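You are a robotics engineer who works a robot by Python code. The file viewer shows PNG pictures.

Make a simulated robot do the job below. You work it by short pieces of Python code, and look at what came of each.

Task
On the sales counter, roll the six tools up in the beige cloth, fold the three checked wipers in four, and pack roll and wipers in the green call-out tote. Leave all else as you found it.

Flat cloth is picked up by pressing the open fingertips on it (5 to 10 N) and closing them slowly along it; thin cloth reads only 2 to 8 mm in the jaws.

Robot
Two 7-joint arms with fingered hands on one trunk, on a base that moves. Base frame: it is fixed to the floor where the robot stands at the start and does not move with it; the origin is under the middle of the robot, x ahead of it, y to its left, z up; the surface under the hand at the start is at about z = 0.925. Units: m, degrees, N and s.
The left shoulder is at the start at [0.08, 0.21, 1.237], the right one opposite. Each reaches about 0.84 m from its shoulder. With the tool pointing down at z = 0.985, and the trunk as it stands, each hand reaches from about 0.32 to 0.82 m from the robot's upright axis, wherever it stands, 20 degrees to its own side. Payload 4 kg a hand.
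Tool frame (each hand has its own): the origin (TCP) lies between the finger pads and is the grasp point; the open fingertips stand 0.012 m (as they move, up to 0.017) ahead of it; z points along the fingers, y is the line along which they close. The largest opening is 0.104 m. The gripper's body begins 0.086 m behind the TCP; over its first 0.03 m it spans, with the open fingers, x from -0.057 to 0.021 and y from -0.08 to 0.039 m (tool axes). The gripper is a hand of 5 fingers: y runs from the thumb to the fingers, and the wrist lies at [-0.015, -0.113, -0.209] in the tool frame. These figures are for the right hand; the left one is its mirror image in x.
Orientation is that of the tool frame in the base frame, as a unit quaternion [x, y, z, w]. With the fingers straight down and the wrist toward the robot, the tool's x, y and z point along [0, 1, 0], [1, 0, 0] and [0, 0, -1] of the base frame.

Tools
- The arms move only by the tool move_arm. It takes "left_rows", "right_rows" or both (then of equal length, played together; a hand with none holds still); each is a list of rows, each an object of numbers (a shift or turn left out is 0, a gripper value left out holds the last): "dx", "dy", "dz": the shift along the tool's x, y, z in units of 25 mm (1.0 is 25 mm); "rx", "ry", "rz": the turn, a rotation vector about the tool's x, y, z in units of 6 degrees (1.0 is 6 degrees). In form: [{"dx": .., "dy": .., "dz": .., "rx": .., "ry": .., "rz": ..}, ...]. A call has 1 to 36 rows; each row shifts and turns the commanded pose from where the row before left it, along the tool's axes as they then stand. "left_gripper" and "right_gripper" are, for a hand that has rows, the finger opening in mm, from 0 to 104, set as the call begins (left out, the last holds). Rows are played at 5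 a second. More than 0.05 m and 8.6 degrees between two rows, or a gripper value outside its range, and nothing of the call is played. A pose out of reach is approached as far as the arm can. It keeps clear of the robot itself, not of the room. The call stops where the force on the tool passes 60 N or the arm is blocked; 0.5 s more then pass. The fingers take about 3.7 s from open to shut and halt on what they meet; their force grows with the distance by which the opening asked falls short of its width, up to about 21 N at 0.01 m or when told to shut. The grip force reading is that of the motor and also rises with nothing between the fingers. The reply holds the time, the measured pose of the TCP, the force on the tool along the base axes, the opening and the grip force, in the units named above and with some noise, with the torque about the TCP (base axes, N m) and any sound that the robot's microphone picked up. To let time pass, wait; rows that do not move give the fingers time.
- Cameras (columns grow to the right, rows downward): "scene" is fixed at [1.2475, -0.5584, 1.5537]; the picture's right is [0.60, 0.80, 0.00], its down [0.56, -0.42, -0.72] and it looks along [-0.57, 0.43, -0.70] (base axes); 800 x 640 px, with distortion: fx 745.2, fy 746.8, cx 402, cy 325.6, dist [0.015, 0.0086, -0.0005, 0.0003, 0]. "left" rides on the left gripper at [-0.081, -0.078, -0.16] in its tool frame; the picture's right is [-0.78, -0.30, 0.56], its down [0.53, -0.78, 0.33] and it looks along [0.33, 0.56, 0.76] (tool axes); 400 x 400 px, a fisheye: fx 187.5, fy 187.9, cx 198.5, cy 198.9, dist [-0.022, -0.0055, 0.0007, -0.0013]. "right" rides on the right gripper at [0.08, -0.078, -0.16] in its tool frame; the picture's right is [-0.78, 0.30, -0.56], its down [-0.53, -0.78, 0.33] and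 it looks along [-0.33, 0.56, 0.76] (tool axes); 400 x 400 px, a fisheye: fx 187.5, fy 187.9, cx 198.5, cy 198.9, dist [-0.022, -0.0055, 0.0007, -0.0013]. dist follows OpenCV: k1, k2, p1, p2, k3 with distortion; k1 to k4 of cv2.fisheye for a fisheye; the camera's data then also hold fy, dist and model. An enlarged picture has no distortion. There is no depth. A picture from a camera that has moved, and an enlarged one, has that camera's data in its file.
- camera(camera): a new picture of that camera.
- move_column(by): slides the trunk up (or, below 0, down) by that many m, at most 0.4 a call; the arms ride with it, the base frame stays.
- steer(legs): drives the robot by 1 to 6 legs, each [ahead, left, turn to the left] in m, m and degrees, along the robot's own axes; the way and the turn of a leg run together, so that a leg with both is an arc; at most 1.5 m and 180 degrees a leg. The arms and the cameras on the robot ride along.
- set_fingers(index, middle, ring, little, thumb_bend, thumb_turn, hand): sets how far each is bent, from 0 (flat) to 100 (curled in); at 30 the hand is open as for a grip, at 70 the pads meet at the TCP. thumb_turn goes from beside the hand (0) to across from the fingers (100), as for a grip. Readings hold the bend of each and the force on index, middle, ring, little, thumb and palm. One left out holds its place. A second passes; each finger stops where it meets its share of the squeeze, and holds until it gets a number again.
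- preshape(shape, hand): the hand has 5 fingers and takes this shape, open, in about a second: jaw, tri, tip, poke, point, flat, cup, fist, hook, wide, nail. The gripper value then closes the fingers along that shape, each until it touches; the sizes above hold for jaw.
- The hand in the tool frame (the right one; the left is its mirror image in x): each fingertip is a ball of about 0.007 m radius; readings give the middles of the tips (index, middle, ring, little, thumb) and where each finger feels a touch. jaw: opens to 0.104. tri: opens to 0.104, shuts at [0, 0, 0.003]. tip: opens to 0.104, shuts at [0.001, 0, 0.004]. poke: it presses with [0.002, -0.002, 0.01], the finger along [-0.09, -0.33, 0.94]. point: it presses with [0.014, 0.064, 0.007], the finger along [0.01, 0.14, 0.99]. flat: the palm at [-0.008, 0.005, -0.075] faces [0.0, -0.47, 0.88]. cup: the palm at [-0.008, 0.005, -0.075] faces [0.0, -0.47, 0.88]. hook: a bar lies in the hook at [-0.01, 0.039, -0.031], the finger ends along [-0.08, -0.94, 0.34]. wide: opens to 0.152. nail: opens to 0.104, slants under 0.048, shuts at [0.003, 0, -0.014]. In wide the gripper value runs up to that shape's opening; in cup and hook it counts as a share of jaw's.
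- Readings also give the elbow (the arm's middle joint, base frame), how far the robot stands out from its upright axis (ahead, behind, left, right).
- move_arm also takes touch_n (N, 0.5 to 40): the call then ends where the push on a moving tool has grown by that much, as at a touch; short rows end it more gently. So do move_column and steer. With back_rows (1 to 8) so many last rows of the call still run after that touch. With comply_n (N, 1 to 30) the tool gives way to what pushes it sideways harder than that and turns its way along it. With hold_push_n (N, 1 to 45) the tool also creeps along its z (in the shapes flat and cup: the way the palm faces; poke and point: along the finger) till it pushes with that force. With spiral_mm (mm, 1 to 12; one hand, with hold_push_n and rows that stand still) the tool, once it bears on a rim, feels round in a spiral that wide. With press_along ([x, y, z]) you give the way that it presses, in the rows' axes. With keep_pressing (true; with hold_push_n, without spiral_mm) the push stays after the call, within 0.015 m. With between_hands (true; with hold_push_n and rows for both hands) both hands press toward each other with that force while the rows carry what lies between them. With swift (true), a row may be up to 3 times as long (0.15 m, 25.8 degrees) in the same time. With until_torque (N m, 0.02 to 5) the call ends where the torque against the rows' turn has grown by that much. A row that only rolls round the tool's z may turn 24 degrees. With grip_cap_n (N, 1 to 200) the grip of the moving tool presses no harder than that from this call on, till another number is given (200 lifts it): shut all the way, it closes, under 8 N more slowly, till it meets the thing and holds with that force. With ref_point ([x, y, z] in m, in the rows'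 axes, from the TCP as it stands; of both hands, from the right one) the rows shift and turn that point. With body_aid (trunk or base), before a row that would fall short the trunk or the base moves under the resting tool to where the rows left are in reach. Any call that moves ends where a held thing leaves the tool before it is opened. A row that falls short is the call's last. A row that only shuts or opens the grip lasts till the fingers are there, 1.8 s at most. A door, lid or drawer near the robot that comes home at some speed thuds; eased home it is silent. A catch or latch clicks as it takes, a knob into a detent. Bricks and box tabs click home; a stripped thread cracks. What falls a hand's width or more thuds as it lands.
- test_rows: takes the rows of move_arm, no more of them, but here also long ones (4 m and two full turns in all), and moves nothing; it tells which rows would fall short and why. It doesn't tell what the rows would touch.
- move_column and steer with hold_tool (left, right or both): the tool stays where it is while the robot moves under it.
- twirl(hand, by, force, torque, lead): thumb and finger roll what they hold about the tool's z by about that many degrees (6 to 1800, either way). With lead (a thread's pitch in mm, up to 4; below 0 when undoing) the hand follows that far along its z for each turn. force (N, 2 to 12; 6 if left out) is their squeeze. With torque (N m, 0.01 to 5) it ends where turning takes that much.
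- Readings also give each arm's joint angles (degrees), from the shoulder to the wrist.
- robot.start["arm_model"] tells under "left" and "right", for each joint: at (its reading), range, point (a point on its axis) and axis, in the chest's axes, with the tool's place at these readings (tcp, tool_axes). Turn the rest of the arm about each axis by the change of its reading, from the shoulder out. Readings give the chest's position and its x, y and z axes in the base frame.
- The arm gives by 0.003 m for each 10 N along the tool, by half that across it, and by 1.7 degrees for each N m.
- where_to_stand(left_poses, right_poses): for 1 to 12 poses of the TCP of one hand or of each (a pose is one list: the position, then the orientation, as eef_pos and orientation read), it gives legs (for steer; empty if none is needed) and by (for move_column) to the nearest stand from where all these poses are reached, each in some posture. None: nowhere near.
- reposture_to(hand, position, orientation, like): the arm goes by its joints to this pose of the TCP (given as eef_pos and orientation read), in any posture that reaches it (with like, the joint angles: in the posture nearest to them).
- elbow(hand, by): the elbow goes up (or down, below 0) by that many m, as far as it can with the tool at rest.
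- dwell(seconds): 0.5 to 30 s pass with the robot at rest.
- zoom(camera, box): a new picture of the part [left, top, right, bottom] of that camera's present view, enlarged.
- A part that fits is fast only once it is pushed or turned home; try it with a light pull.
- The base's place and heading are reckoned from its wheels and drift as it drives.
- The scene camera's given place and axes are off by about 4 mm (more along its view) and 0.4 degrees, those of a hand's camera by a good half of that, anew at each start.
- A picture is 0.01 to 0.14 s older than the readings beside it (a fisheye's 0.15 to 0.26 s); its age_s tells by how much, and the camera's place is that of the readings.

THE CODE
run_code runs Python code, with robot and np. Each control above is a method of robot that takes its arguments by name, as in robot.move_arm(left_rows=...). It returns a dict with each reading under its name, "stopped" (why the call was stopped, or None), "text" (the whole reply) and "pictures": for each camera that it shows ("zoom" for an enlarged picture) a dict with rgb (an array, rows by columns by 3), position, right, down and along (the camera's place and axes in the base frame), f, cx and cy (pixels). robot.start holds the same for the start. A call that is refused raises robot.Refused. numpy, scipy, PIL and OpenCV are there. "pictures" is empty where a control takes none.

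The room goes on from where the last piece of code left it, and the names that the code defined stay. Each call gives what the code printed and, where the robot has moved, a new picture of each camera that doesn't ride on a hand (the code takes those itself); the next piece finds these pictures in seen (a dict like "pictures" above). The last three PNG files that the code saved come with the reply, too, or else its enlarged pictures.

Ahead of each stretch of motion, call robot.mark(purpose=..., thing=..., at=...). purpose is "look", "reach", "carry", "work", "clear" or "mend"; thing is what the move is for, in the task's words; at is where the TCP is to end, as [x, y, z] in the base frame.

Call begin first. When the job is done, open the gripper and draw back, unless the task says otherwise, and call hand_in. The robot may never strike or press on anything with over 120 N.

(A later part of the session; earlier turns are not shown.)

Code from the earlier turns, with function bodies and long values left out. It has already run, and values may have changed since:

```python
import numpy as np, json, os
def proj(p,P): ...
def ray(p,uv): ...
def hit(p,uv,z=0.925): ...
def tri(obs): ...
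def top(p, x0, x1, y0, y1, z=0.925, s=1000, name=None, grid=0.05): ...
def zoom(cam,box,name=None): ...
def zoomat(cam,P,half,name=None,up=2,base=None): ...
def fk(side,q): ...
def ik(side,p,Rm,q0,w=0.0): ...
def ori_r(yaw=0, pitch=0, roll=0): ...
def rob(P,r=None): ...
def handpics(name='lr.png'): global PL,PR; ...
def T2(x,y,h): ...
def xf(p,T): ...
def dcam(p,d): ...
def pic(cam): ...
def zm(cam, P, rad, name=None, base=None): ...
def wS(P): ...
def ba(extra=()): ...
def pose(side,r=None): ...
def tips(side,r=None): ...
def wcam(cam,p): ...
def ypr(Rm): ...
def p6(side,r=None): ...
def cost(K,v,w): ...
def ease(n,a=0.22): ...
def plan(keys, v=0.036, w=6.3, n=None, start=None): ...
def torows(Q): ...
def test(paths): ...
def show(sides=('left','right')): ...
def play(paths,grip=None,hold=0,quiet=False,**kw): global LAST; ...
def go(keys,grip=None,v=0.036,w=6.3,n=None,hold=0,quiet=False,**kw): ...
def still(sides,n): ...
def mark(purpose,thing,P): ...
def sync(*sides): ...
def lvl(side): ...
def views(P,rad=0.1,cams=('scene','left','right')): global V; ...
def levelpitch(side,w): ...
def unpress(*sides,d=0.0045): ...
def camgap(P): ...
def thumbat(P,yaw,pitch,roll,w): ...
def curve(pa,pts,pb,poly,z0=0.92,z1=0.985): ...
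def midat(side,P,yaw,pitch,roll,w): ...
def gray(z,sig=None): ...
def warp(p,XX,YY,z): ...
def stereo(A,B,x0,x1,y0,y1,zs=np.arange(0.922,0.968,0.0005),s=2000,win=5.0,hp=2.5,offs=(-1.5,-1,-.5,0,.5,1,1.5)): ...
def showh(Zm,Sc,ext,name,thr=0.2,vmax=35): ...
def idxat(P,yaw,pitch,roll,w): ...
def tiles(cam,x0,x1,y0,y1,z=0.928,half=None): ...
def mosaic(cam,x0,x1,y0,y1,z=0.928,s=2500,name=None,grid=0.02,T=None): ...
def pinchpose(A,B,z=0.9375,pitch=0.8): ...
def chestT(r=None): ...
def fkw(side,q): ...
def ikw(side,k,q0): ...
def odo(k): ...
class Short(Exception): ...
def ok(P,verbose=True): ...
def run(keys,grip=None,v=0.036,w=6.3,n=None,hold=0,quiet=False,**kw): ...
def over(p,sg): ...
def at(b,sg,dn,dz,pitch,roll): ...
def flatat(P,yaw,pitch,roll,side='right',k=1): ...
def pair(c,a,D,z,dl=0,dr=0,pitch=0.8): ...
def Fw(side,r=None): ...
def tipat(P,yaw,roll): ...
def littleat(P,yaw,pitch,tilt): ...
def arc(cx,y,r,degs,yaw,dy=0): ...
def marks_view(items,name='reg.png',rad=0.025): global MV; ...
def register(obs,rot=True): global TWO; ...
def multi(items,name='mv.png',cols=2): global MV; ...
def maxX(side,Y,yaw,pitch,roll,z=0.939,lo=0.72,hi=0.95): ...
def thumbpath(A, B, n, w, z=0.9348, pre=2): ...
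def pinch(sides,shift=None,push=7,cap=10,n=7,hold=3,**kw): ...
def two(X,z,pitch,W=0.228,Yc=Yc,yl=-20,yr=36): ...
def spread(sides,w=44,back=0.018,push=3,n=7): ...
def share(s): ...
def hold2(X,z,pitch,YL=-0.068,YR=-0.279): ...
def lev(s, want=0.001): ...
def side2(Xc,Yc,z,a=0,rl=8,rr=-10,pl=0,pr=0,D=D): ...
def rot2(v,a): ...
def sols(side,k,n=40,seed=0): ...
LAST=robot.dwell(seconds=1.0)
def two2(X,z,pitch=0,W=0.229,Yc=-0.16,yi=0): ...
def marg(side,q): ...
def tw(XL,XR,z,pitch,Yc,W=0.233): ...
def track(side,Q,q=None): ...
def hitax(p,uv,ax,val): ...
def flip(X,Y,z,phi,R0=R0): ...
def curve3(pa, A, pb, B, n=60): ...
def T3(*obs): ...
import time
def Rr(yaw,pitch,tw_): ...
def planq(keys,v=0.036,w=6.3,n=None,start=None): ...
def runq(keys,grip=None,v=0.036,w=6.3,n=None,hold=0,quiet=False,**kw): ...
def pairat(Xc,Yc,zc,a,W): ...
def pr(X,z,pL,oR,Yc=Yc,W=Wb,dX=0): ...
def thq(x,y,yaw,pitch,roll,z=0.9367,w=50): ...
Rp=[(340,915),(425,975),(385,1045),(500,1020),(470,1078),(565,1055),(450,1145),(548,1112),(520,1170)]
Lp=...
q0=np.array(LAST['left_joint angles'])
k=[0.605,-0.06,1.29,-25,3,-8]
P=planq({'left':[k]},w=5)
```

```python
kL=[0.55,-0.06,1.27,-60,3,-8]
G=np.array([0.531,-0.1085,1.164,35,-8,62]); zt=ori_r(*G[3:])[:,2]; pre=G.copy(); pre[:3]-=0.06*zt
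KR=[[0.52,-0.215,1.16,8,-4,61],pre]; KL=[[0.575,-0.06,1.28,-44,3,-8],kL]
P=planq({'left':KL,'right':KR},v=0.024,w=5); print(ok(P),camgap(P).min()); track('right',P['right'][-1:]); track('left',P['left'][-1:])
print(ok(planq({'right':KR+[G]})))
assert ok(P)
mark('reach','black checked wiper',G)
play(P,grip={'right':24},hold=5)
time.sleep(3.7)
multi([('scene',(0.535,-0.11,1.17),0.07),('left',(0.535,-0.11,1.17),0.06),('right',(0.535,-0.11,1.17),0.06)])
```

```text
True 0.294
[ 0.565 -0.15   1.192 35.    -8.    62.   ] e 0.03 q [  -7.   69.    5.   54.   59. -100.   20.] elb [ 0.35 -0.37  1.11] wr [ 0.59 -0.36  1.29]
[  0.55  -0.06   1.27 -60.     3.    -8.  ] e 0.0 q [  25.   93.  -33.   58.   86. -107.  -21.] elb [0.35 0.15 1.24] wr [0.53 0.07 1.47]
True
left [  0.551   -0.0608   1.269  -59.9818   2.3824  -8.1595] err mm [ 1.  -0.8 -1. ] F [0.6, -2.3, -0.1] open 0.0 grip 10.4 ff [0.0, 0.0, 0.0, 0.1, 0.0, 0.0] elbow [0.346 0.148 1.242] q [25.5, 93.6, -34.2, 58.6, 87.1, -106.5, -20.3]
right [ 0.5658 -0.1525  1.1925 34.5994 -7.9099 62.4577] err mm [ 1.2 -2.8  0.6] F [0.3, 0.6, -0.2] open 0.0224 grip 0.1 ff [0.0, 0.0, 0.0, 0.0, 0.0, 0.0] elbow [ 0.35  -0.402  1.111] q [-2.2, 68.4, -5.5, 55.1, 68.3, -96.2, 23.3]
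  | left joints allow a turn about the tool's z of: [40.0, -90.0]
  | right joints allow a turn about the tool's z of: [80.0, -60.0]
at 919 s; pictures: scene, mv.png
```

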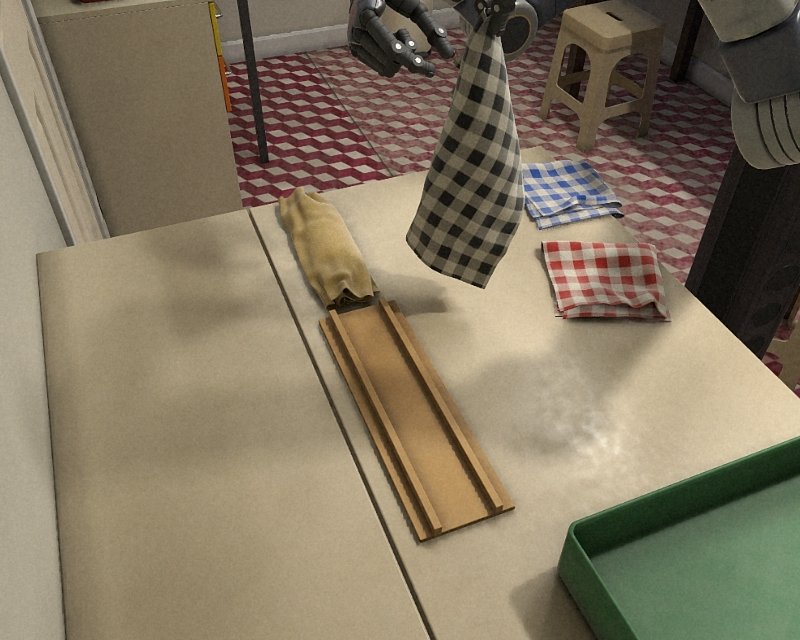

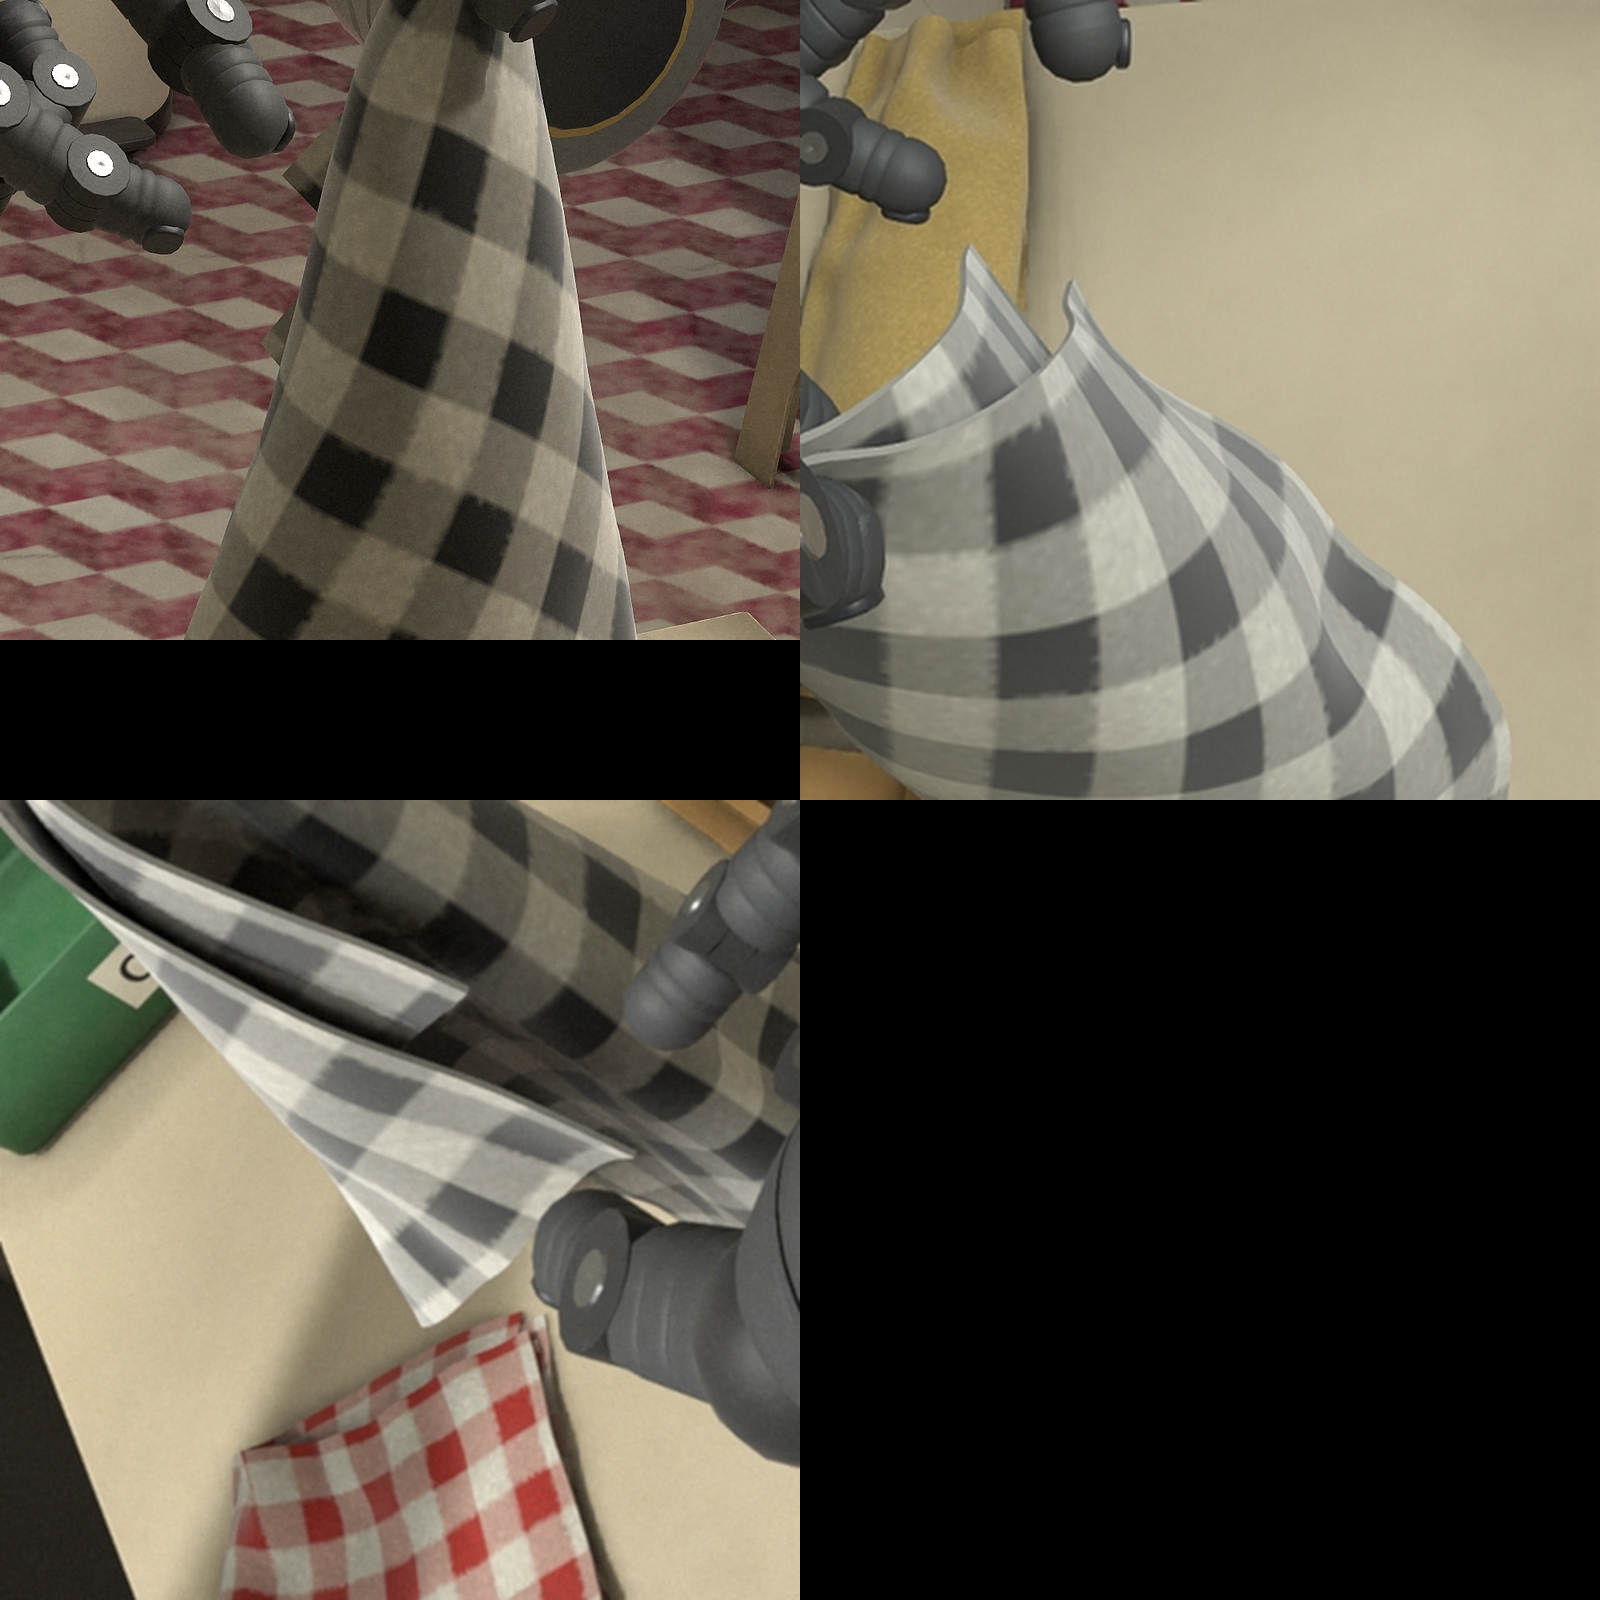

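```python
print('A',T3((262,342),(1073,281),(635,1157)))
print('B',T3((283,174),(969,246),(468,992)))
print('A top'); curve3(MV[2],[(570,320),(500,288),(420,258),(330,222)],MV[1],[(273,281),(266,305),(270,325),(245,365),(200,400),(130,432),(50,450)])
print('A side'); curve3(MV[2],[(590,370),(555,400),(520,445),(480,480)],MV[1],[(273,281),(295,325),(335,375),(400,410),(470,455),(530,520),(600,580)])
print(p6('right'),tips('right')[[0,4]])
```

```text
A (array([ 0.5569, -0.1318,  1.1585]), array([0.4, 1.2, 1.5]))
B (array([ 0.5598, -0.1202,  1.201 ]), array([0.5, 1.2, 1.6]))
A top
(570, 320) [([0.555, -0.119, 1.163], [262.0, 338.0])]
(500, 288) [([0.551, -0.114, 1.175], [257.0, 345.0])]
(420, 258) [([0.547, -0.108, 1.188], [256.0, 348.0])]
(330, 222) [([0.542, -0.102, 1.202], [253.0, 353.0])]
A side
(590, 370) [([0.551, -0.124, 1.155], [299.0, 329.0])]
(555, 400) [([0.542, -0.116, 1.147], [359.0, 388.0])]
(520, 445) [([0.53, -0.111, 1.139], [432.0, 430.0])]
(480, 480) [([0.517, -0.102, 1.129], [513.0, 501.0])]
[ 0.5658 -0.1525  1.1925 34.5994 -7.9099 62.4577] [[ 0.5791 -0.1392  1.188 ]
 [ 0.548  -0.1621  1.1944]]
at 919 s; pictures: none, as the robot has not moved
```

```python
G=np.array([0.538,-0.108,1.1635,40,-12,62]); zt=ori_r(*G[3:])[:,2]; via=G.copy(); via[:3]-=0.035*zt
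runq({'right':[via,G]},v=0.014,w=4,hold=1)
multi([('left',(0.54,-0.11,1.165),0.05),('right',(0.54,-0.11,1.165),0.05)])
```

```text
right [  0.5392  -0.1098   1.1642  39.6001 -11.8631  62.3924] err mm [ 1.2 -1.8  0.7] F [-0.2, 1.1, -0.1] open 0.0224 grip 0.0 ff [0.0, 0.1, 0.0, 0.1, 0.0, 0.0] elbow [ 0.344 -0.381  1.103] q [-7.0, 66.6, -7.5, 54.2, 67.8, -96.4, 24.0]
  | right joints allow a turn about the tool's z of: [80.0, -60.0]
at 920 s; pictures: scene, mv.png
```

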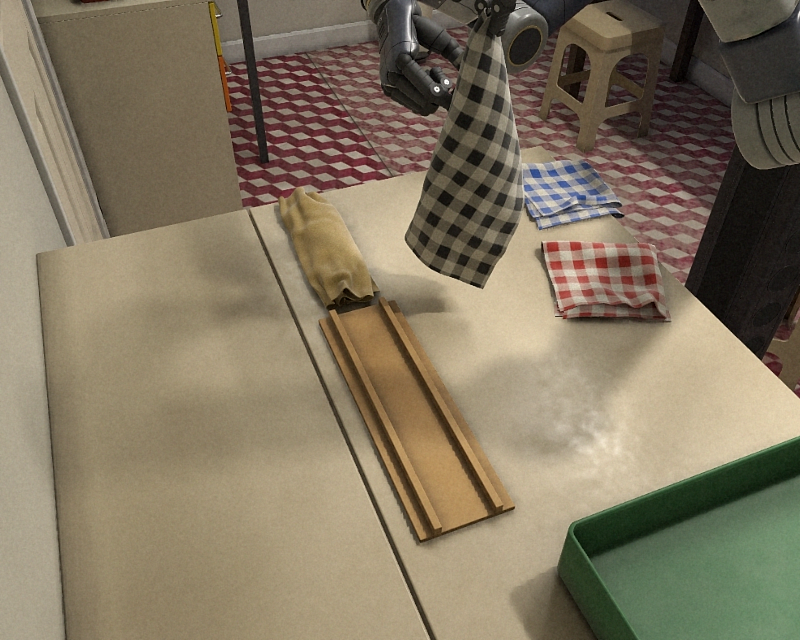

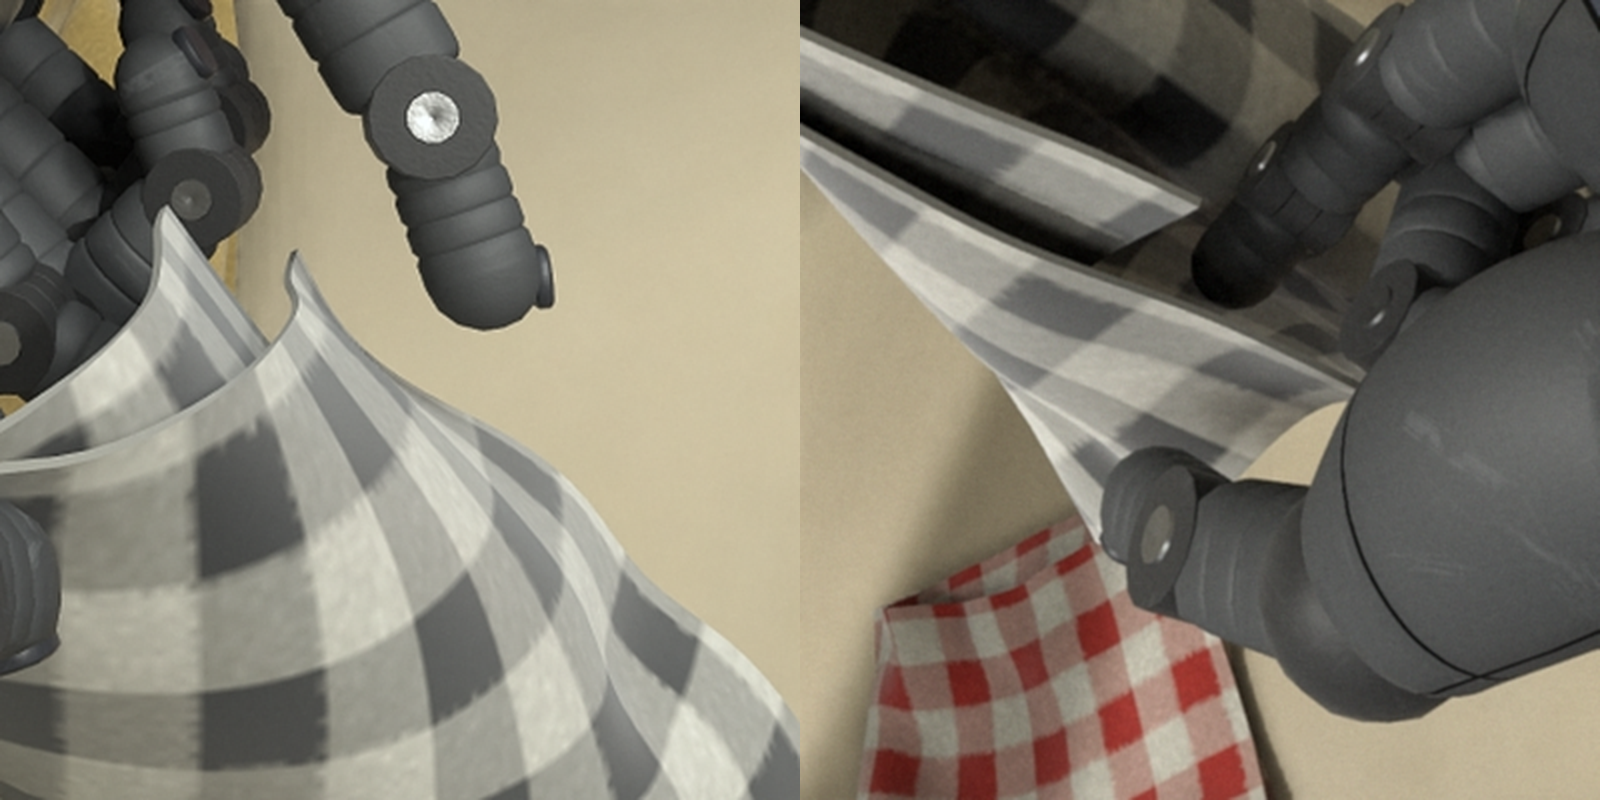

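```python
play(still(['right'],7),grip={'right':0},grip_cap_n=10)
print(np.linalg.norm(p6('left')[:3]-p6('right')[:3]))
KR=[[0.555,-0.15,1.21,38,-4,40],[0.575,-0.17,1.275,34,5,12],[0.585,-0.17,1.325,32,8,-18]]
KL=[[0.555,-0.045,1.25,-42,3,-20],[0.56,-0.055,1.235,-18,2,-42],[0.565,-0.095,1.235,4,0,-62]]
P=planq({'left':KL,'right':KR},v=0.028); print(ok(P),camgap(P),np.round(np.linalg.norm(P['left'][:,:3]-P['right'][:,:3],axis=1),3))
track('right',P['right'][::4]); track('left',P['left'][::4]);
multi([('left',(0.54,-0.11,1.165),0.05),('right',(0.54,-0.11,1.165),0.05)])
```

```text
right [  0.5394  -0.11     1.1643  39.6613 -11.9571  62.4196] err mm [ 1.4 -2.   0.8] F [-0.1, 1.2, -0.2] open 0.0 grip 9.2 ff [0.1, 0.0, 0.0, 0.0, 0.0, 0.0] elbow [ 0.344 -0.381  1.103] q [-7.0, 66.7, -7.5, 54.0, 67.9, -96.4, 23.9]
  | right joints allow a turn about the tool's z of: [80.0, -60.0]
0.11634814136891054
True [0.259 0.256 0.251 0.246 0.239 0.232 0.223 0.218 0.214 0.212 0.208 0.201 0.191 0.178 0.164 0.151 0.142 0.137] [0.117 0.115 0.112 0.111 0.111 0.112 0.113 0.114 0.116 0.119 0.122 0.123 0.123 0.121 0.12  0.119 0.119 0.119]
[  0.538  -0.108   1.164  40.    -12.     62.   ] e 0.0 q [ -7.  67.  -8.  53.  68. -96.  23.] elb [ 0.35 -0.38  1.1 ] wr [ 0.59 -0.31  1.27]
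[ 0.55  -0.14   1.194 39.011 -6.253 47.2  ] e 0.0 q [  -4.   74.  -12.   56.   64. -100.   18.] elb [ 0.36 -0.39  1.14] wr [ 0.58 -0.33  1.34]
[ 0.566 -0.164  1.245 35.113  1.002 25.53 ] e 0.0 q [  -2.   83.  -19.   61.   55. -100.   15.] elb [ 0.38 -0.41  1.18] wr [ 0.53 -0.32  1.42]
[ 0.579 -0.17   1.291 33.702  6.303  3.547] e 0.0 q [  -3.   93.  -28.   63.   46. -101.   11.] elb [ 0.38 -0.4   1.24] wr [ 0.48 -0.27  1.49]
[  0.585  -0.17    1.323  32.126   7.969 -16.407] e 0.0 q [  -6.  101.  -39.   62.   37. -102.    9.] elb [ 0.38 -0.39  1.28] wr [ 0.44 -0.21  1.51]
[  0.55  -0.06   1.27 -60.     3.    -8.  ] e 0.0 q [  25.   93.  -34.   59.   87. -106.  -20.] elb [0.35 0.15 1.24] wr [0.53 0.07 1.47]
[  0.553  -0.047   1.256 -47.916   3.013 -15.666] e 0.0 q [  28.   89.  -33.   62.   86. -104.   -9.] elb [0.34 0.16 1.22] wr [0.52 0.09 1.45]
[  0.558  -0.048   1.24  -29.399   2.776 -31.075] e 0.0 q [ 32.  81. -31.  69.  84. -98.  12.] elb [0.33 0.18 1.18] wr [0.51 0.12 1.41]
[  0.561  -0.062   1.235 -11.579   1.457 -47.913] e 0.0 q [ 34.  71. -28.  81.  79. -90.  34.] elb [0.31 0.17 1.12] wr [0.48 0.12 1.36]
[  0.565  -0.092   1.235   2.895   0.12  -60.998] e 0.0 q [ 33.  60. -27.  94.  69. -80.  55.] elb [0.29 0.15 1.07] wr [0.44 0.09 1.32]
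at 923 s; pictures: scene, mv.png
```

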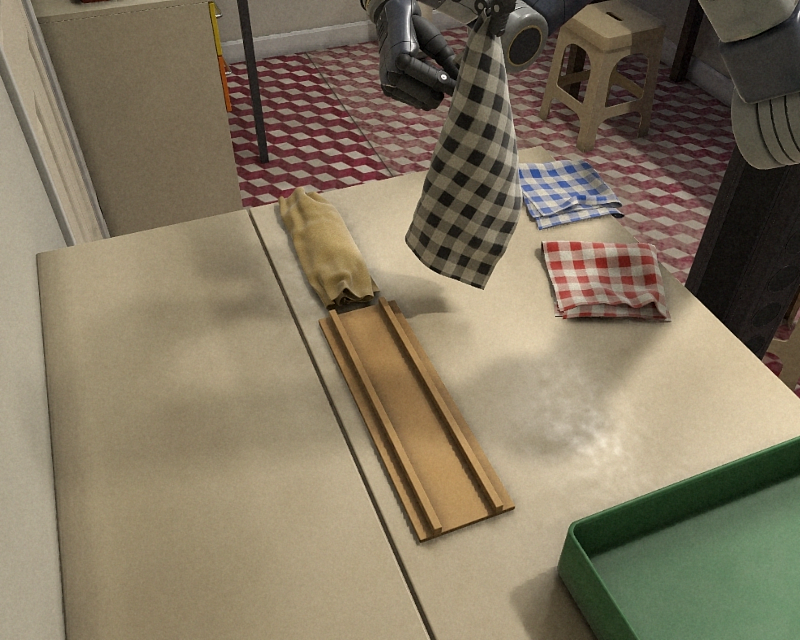

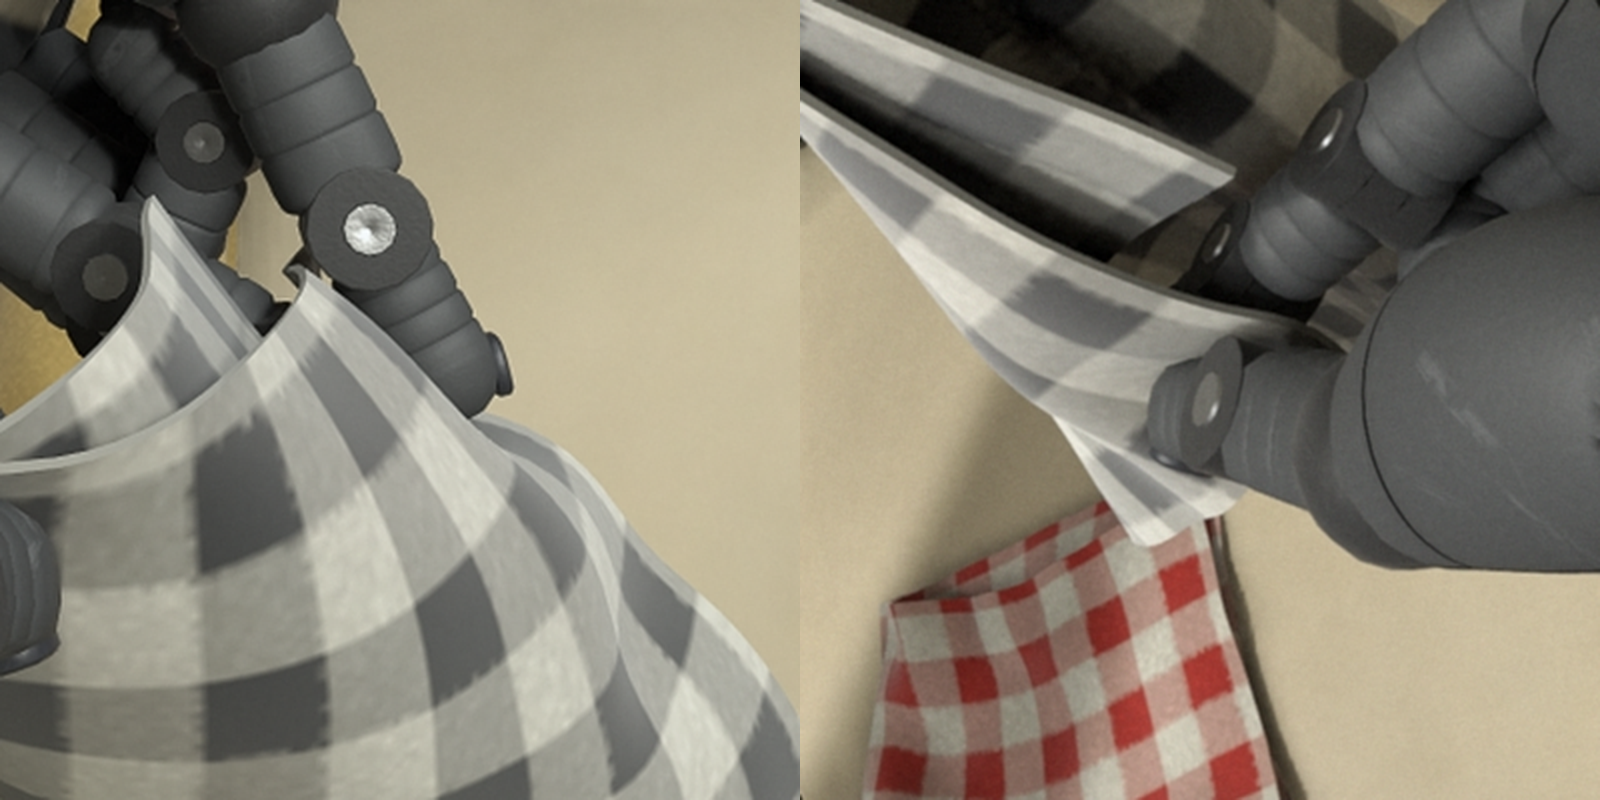

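```python
KR=[[0.555,-0.148,1.21,40,-4,36],[0.58,-0.165,1.275,44,3,0],[0.60,-0.17,1.325,52,4,-35],[0.605,-0.17,1.33,58,4,-60]]
KL=[[0.555,-0.048,1.25,-44,3,-20],[0.565,-0.06,1.24,-24,2,-40],[0.575,-0.095,1.245,-4,0,-58],[0.575,-0.115,1.238,8,0,-70]]
P=planq({'left':KL,'right':KR},v=0.028,w=7); print(ok(P),camgap(P),np.round(np.linalg.norm(P['left'][:,:3]-P['right'][:,:3],axis=1),3))
def segs(side,k):
    R_=ori_r(*k[3:]); sx=1 if side=='right' else -1; p=k[:3]
    pts=[(0,0,0),(0,0.03,-0.03),(-0.015*sx,0.025,-0.07),(-0.04*sx,0.02,-0.08),(0,-0.03,-0.05),(-0.015*sx,-0.03,-0.11),(-0.015*sx,-0.075,-0.165),(-0.015*sx,-0.113,-0.209),(0.08*sx,-0.078,-0.16),(0.04*sx,-0.08,-0.16)]
    rad=np.array([0.012,0.012,0.022,0.02,0.018,0.035,0.04,0.048,0.025,0.012])
    return np.array([p+R_@np.array(x) for x in pts]),rad
def handgap(P):
    out=[]
    for l,r in zip(P['left'],P['right']):
        a,ra=segs('left',l); b,rb=segs('right',r); out.append((np.linalg.norm(a[:,None]-b[None],axis=2)-ra[:,None]-rb[None]).min())
    return np.round(out,3)
print(handgap(P))
```

```text
True [0.259 0.256 0.25  0.243 0.235 0.226 0.216 0.206 0.198 0.193 0.189 0.185 0.182 0.178 0.174 0.169 0.164 0.161 0.159 0.158 0.157 0.157 0.157] [0.117 0.116 0.112 0.109 0.108 0.108 0.108 0.107 0.107 0.108 0.109 0.111 0.113 0.114 0.114 0.114 0.113 0.112 0.111 0.111 0.111 0.111 0.111]
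[0.09  0.087 0.083 0.079 0.077 0.074 0.069 0.067 0.066 0.068 0.071 0.075 0.079 0.083 0.086 0.088 0.088 0.087 0.087 0.086 0.086 0.086 0.086]
at 923 s; pictures: scene
```

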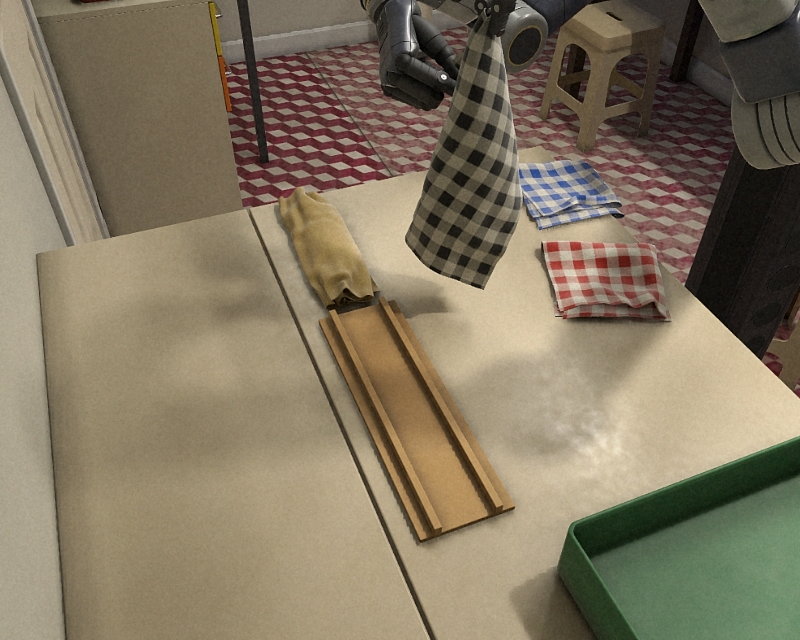

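```python
import inspect
print(P['left'][[0,-1]],P['right'][[0,-1]],len(P['left']))
print(np.round(np.linalg.norm(P['left'][:,:3]-P['right'][:,:3],axis=1),3))
assert ok(P)
mark('work','black checked wiper',P['right'][-1])
play(P,hold=1)
import time; time.sleep(3.7)
multi([('scene',(0.59,-0.15,1.17),0.25),('left',(0.59,-0.15,1.2),0.2),('right',(0.59,-0.15,1.2),0.2),('scene',(0.58,-0.15,1.05),0.15)])
```

```text
[[  0.55   -0.06    1.27  -60.      3.     -8.   ]
 [  0.575  -0.115   1.238   8.     -0.    -70.   ]] [[  0.538   -0.108    1.1635  40.     -12.      62.    ]
 [  0.605   -0.17     1.33    58.       4.     -60.    ]] 23
[0.117 0.116 0.112 0.109 0.108 0.108 0.108 0.107 0.107 0.108 0.109 0.111 0.113 0.114 0.114 0.114 0.113 0.112 0.111 0.111 0.111 0.111 0.111]
left [  0.5749  -0.1152   1.2368   7.9775  -0.2453 -69.5294] err mm [-0.1 -0.2 -1.2] F [0.0, 0.5, 0.2] open 0.0 grip 10.1 ff [0.0, 0.0, 0.0, 0.1, 0.1, 0.0] elbow [0.273 0.143 1.053] q [32.2, 54.7, -30.1, 98.7, 63.9, -70.6, 63.1]
right [  0.6065  -0.1731   1.3299  57.7748   4.0832 -59.6144] err mm [ 1.5 -3.1 -0.1] F [-0.6, -2.6, 0.3] open 0.0 grip 9.9 ff [0.1, 0.1, 0.1, 0.0, 0.0, 0.0] elbow [ 0.378 -0.426  1.264] q [-0.1, 96.6, -54.1, 79.8, 28.0, -88.9, -17.3]
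  | left joints allow a turn about the tool's z of: [150.0, -140.0]
  | right joints allow a turn about the tool's z of: [150.0, -60.0]
at 929 s; pictures: scene, mv.png
```

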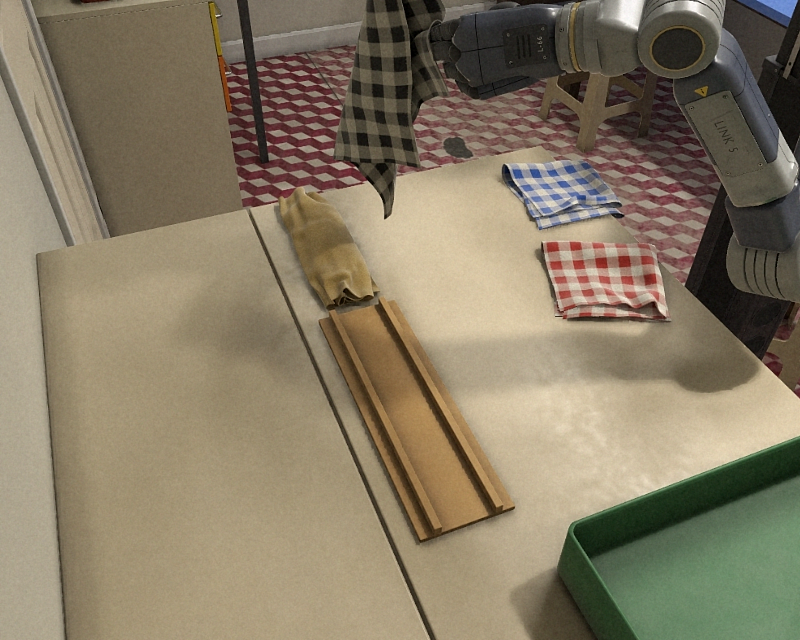

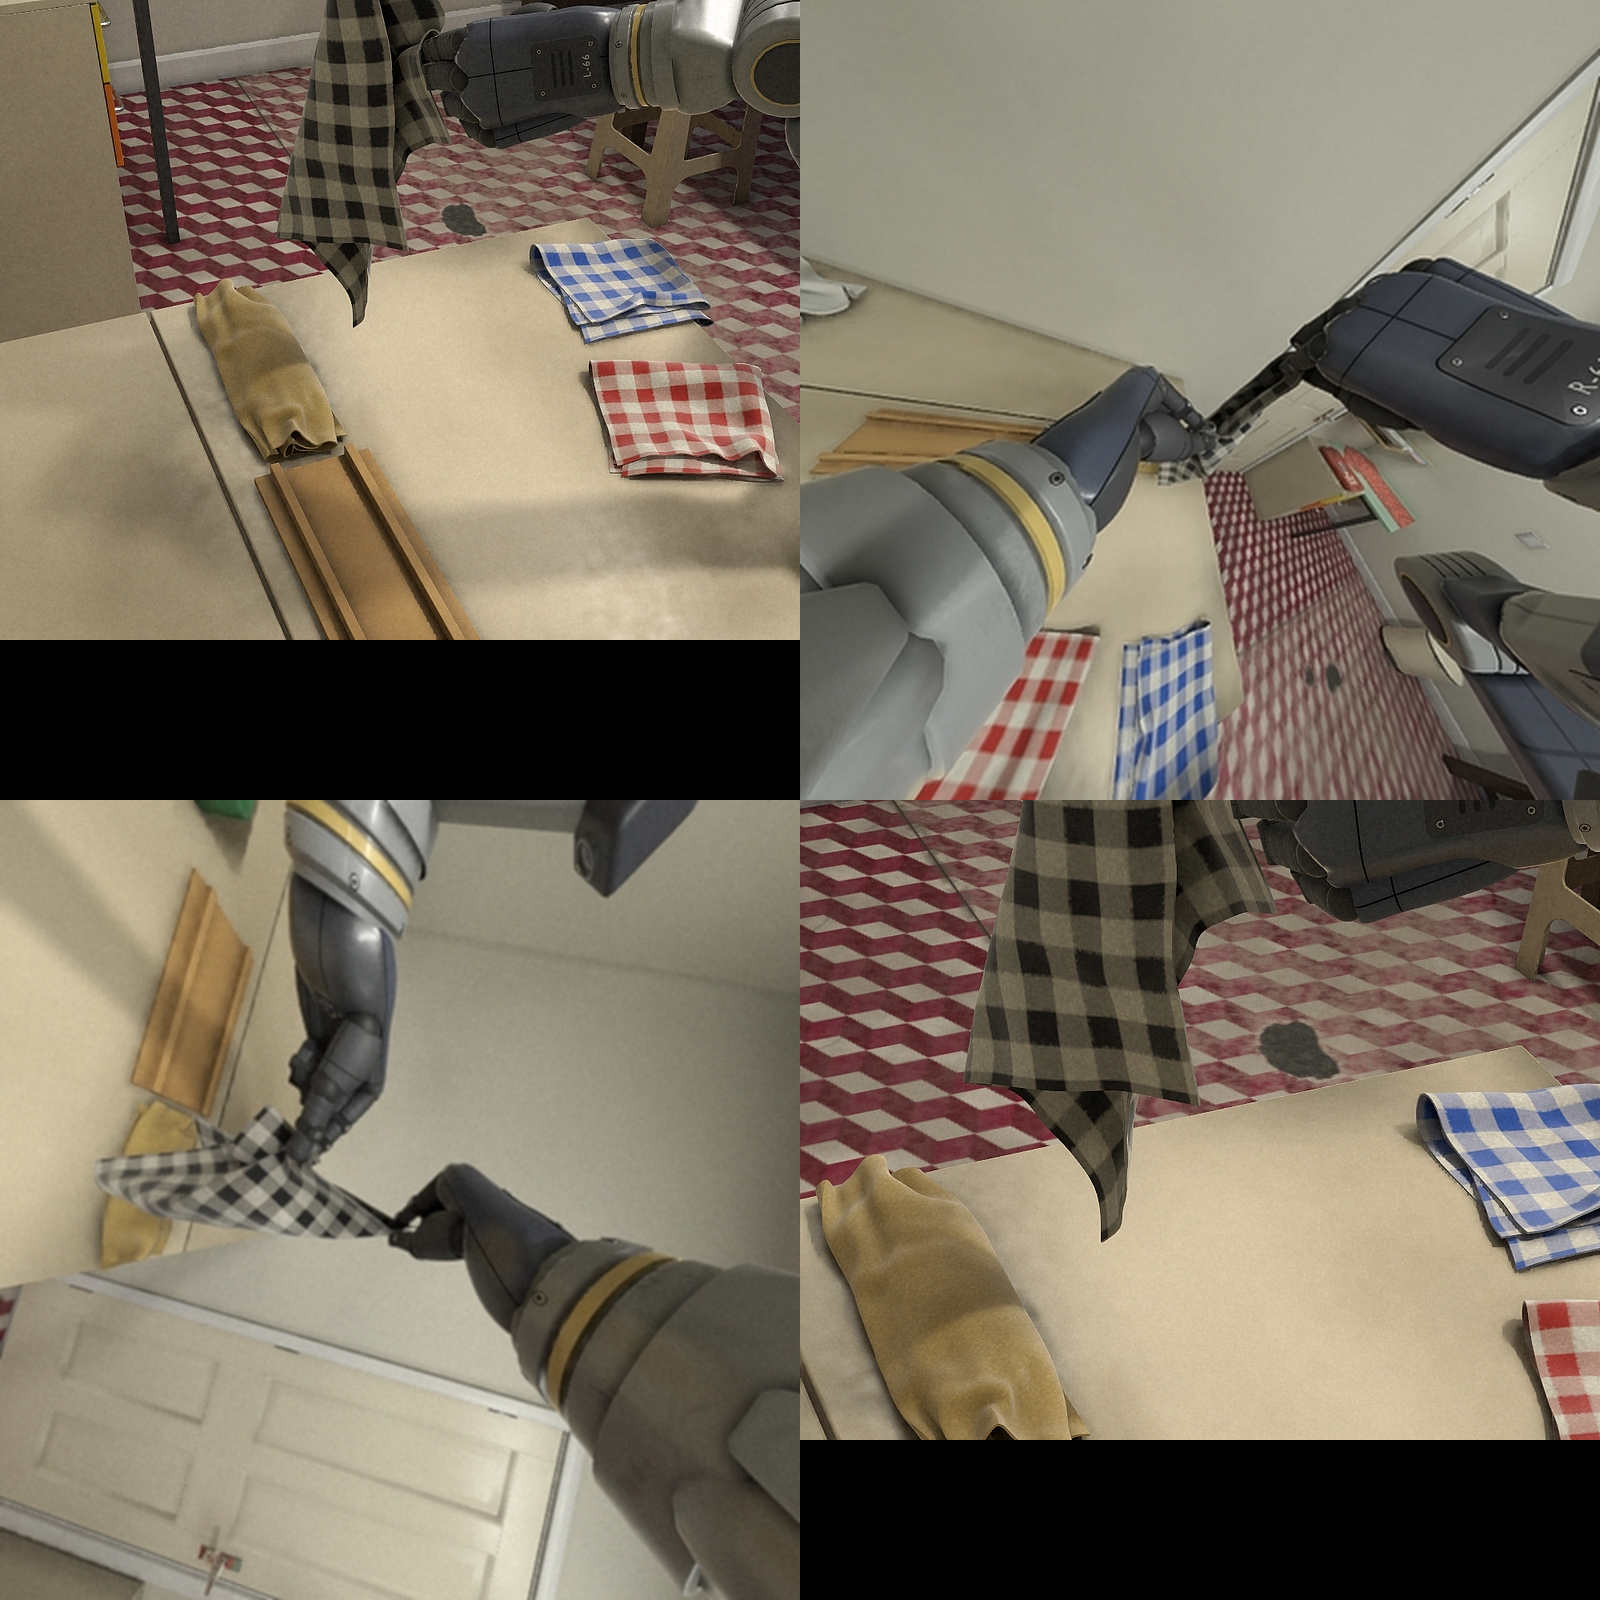

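```python
multi([('scene',(0.6,-0.14,1.13),0.18),('left',(0.6,-0.15,1.17),0.12),('right',(0.6,-0.14,1.15),0.15),('right',(0.6,-0.12,1.1),0.08)])
```

```text
at 929 s; pictures: mv.png
```

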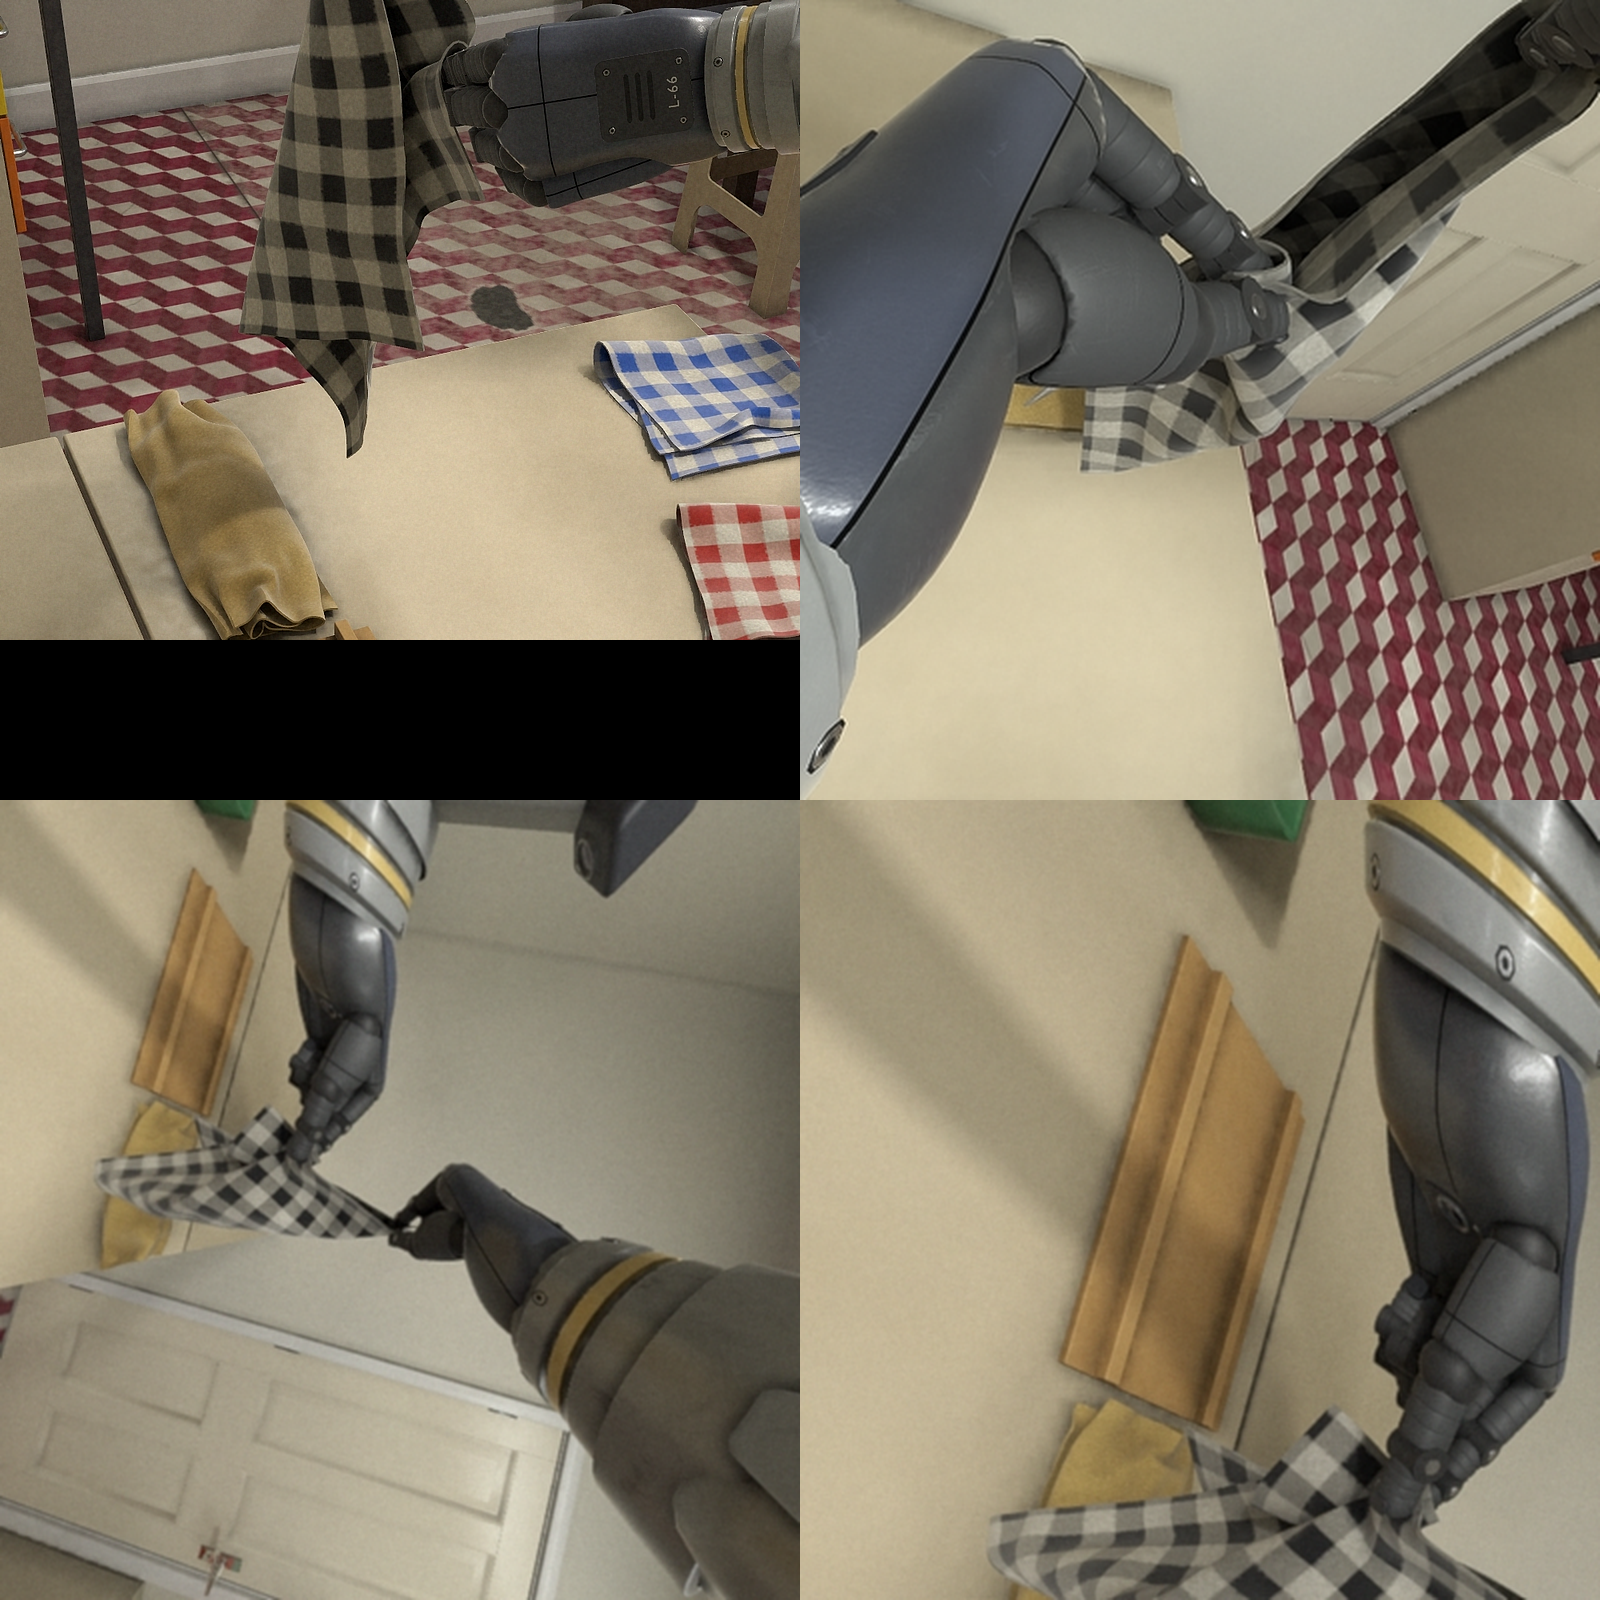

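```python
for a in [(424,350),(480,198),(348,457),(241,332)]:
    for b in [(1190,1432),(1336,1405),(992,1518)]:
        X,e=T3(a,b); 
        if e.max()<6: print(a,b,X,e)
for a in [(424,350),(480,198),(348,457)]:
    for b in [(1082,470),(1028,403)]:
        print('L',a,b,T3(a,b))
print(curve3(MV[0],[(400,40),(402,120),(405,200),(410,270),(422,345)],MV[3],[(1190-800,1432-800),(1230-800,1455-800),(1265-800,1472-800)]))
```

```text
(424, 350) (1190, 1432) [ 0.6008 -0.1037  1.0904] [0.7 0.7]
(424, 350) (992, 1518) [ 0.5724 -0.1701  1.0454] [0.8 0.8]
(480, 198) (1336, 1405) [ 0.5809 -0.0806  1.1855] [1. 1.]
(348, 457) (1190, 1432) [ 0.6462 -0.0958  1.0345] [1.8 1.8]
(348, 457) (992, 1518) [ 0.616  -0.1787  0.9708] [2.1 2.1]
L (424, 350) (1082, 470) (array([ 0.5831, -0.1417,  1.0633]), array([0.8, 0.8]))
L (424, 350) (1028, 403) (array([ 0.6004, -0.1049,  1.0898]), array([1., 1.]))
L (480, 198) (1082, 470) (array([ 0.5588, -0.1061,  1.1625]), array([11.9, 11.9]))
L (480, 198) (1028, 403) (array([ 0.5719, -0.0817,  1.1773]), array([10.3, 10.3]))
L (348, 457) (1082, 470) (array([ 0.6152, -0.1844,  0.9675]), array([0.7, 0.7]))
L (348, 457) (1028, 403) (array([ 0.6354, -0.1339,  1.0084]), array([1.6, 1.6]))
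(400, 40) [([0.57, -0.142, 1.216], [465.0, 672.0])]
(402, 120) [([0.582, -0.134, 1.188], [465.0, 672.0])]
(405, 200) [([0.594, -0.124, 1.159], [465.0, 672.0])]
(410, 270) [([0.605, -0.115, 1.133], [463.0, 671.0])]
(422, 345) [([0.601, -0.105, 1.093], [392.0, 633.0])]
None
at 929 s; pictures: none, as the robot has not moved
```

```python
keys={'left':[(0.573,-0.108,1.24,8,0,-70),(0.567,-0.06,1.245,9,0,-71),(0.555,-0.018,1.19,14,0,-76),(0.55,-0.02,1.10,20,0,-82)],
      'right':[(0.605,-0.17,1.33,58,4,-60),(0.605,-0.17,1.33,58,4,-63),(0.605,-0.17,1.33,57,4,-68),(0.605,-0.17,1.33,56,4,-72)]}
P=planq(keys,v=0.025); print(len(P['left']),ok(P),handgap(P),camgap(P))
print(np.round(P['left'],3))
```

```text
12 True [0.086 0.088 0.092 0.1   0.115 0.141 0.166 0.179 0.185 0.189 0.193 0.196] [0.157 0.163 0.179 0.201 0.217 0.228 0.234 0.234 0.235 0.238 0.243 0.245]
[[  0.575  -0.115   1.238   8.     -0.    -70.   ]
 [  0.573  -0.108   1.24    8.     -0.    -70.   ]
 [  0.57   -0.09    1.243   8.176  -0.    -70.176]
 [  0.568  -0.066   1.245   8.779  -0.    -70.779]
 [  0.564  -0.047   1.24    9.793   0.006 -71.793]
 [  0.559  -0.029   1.22   11.594   0.007 -73.592]
 [  0.556  -0.019   1.196  13.547  -0.003 -75.546]
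 [  0.554  -0.018   1.174  15.193   0.009 -77.196]
 [  0.552  -0.018   1.152  16.793   0.006 -78.796]
 [  0.551  -0.019   1.127  18.359  -0.002 -80.36 ]
 [  0.55   -0.02    1.109  19.502  -0.003 -81.502]
 [  0.55   -0.02    1.1    20.     -0.    -82.   ]]
at 929 s; pictures: scene
```

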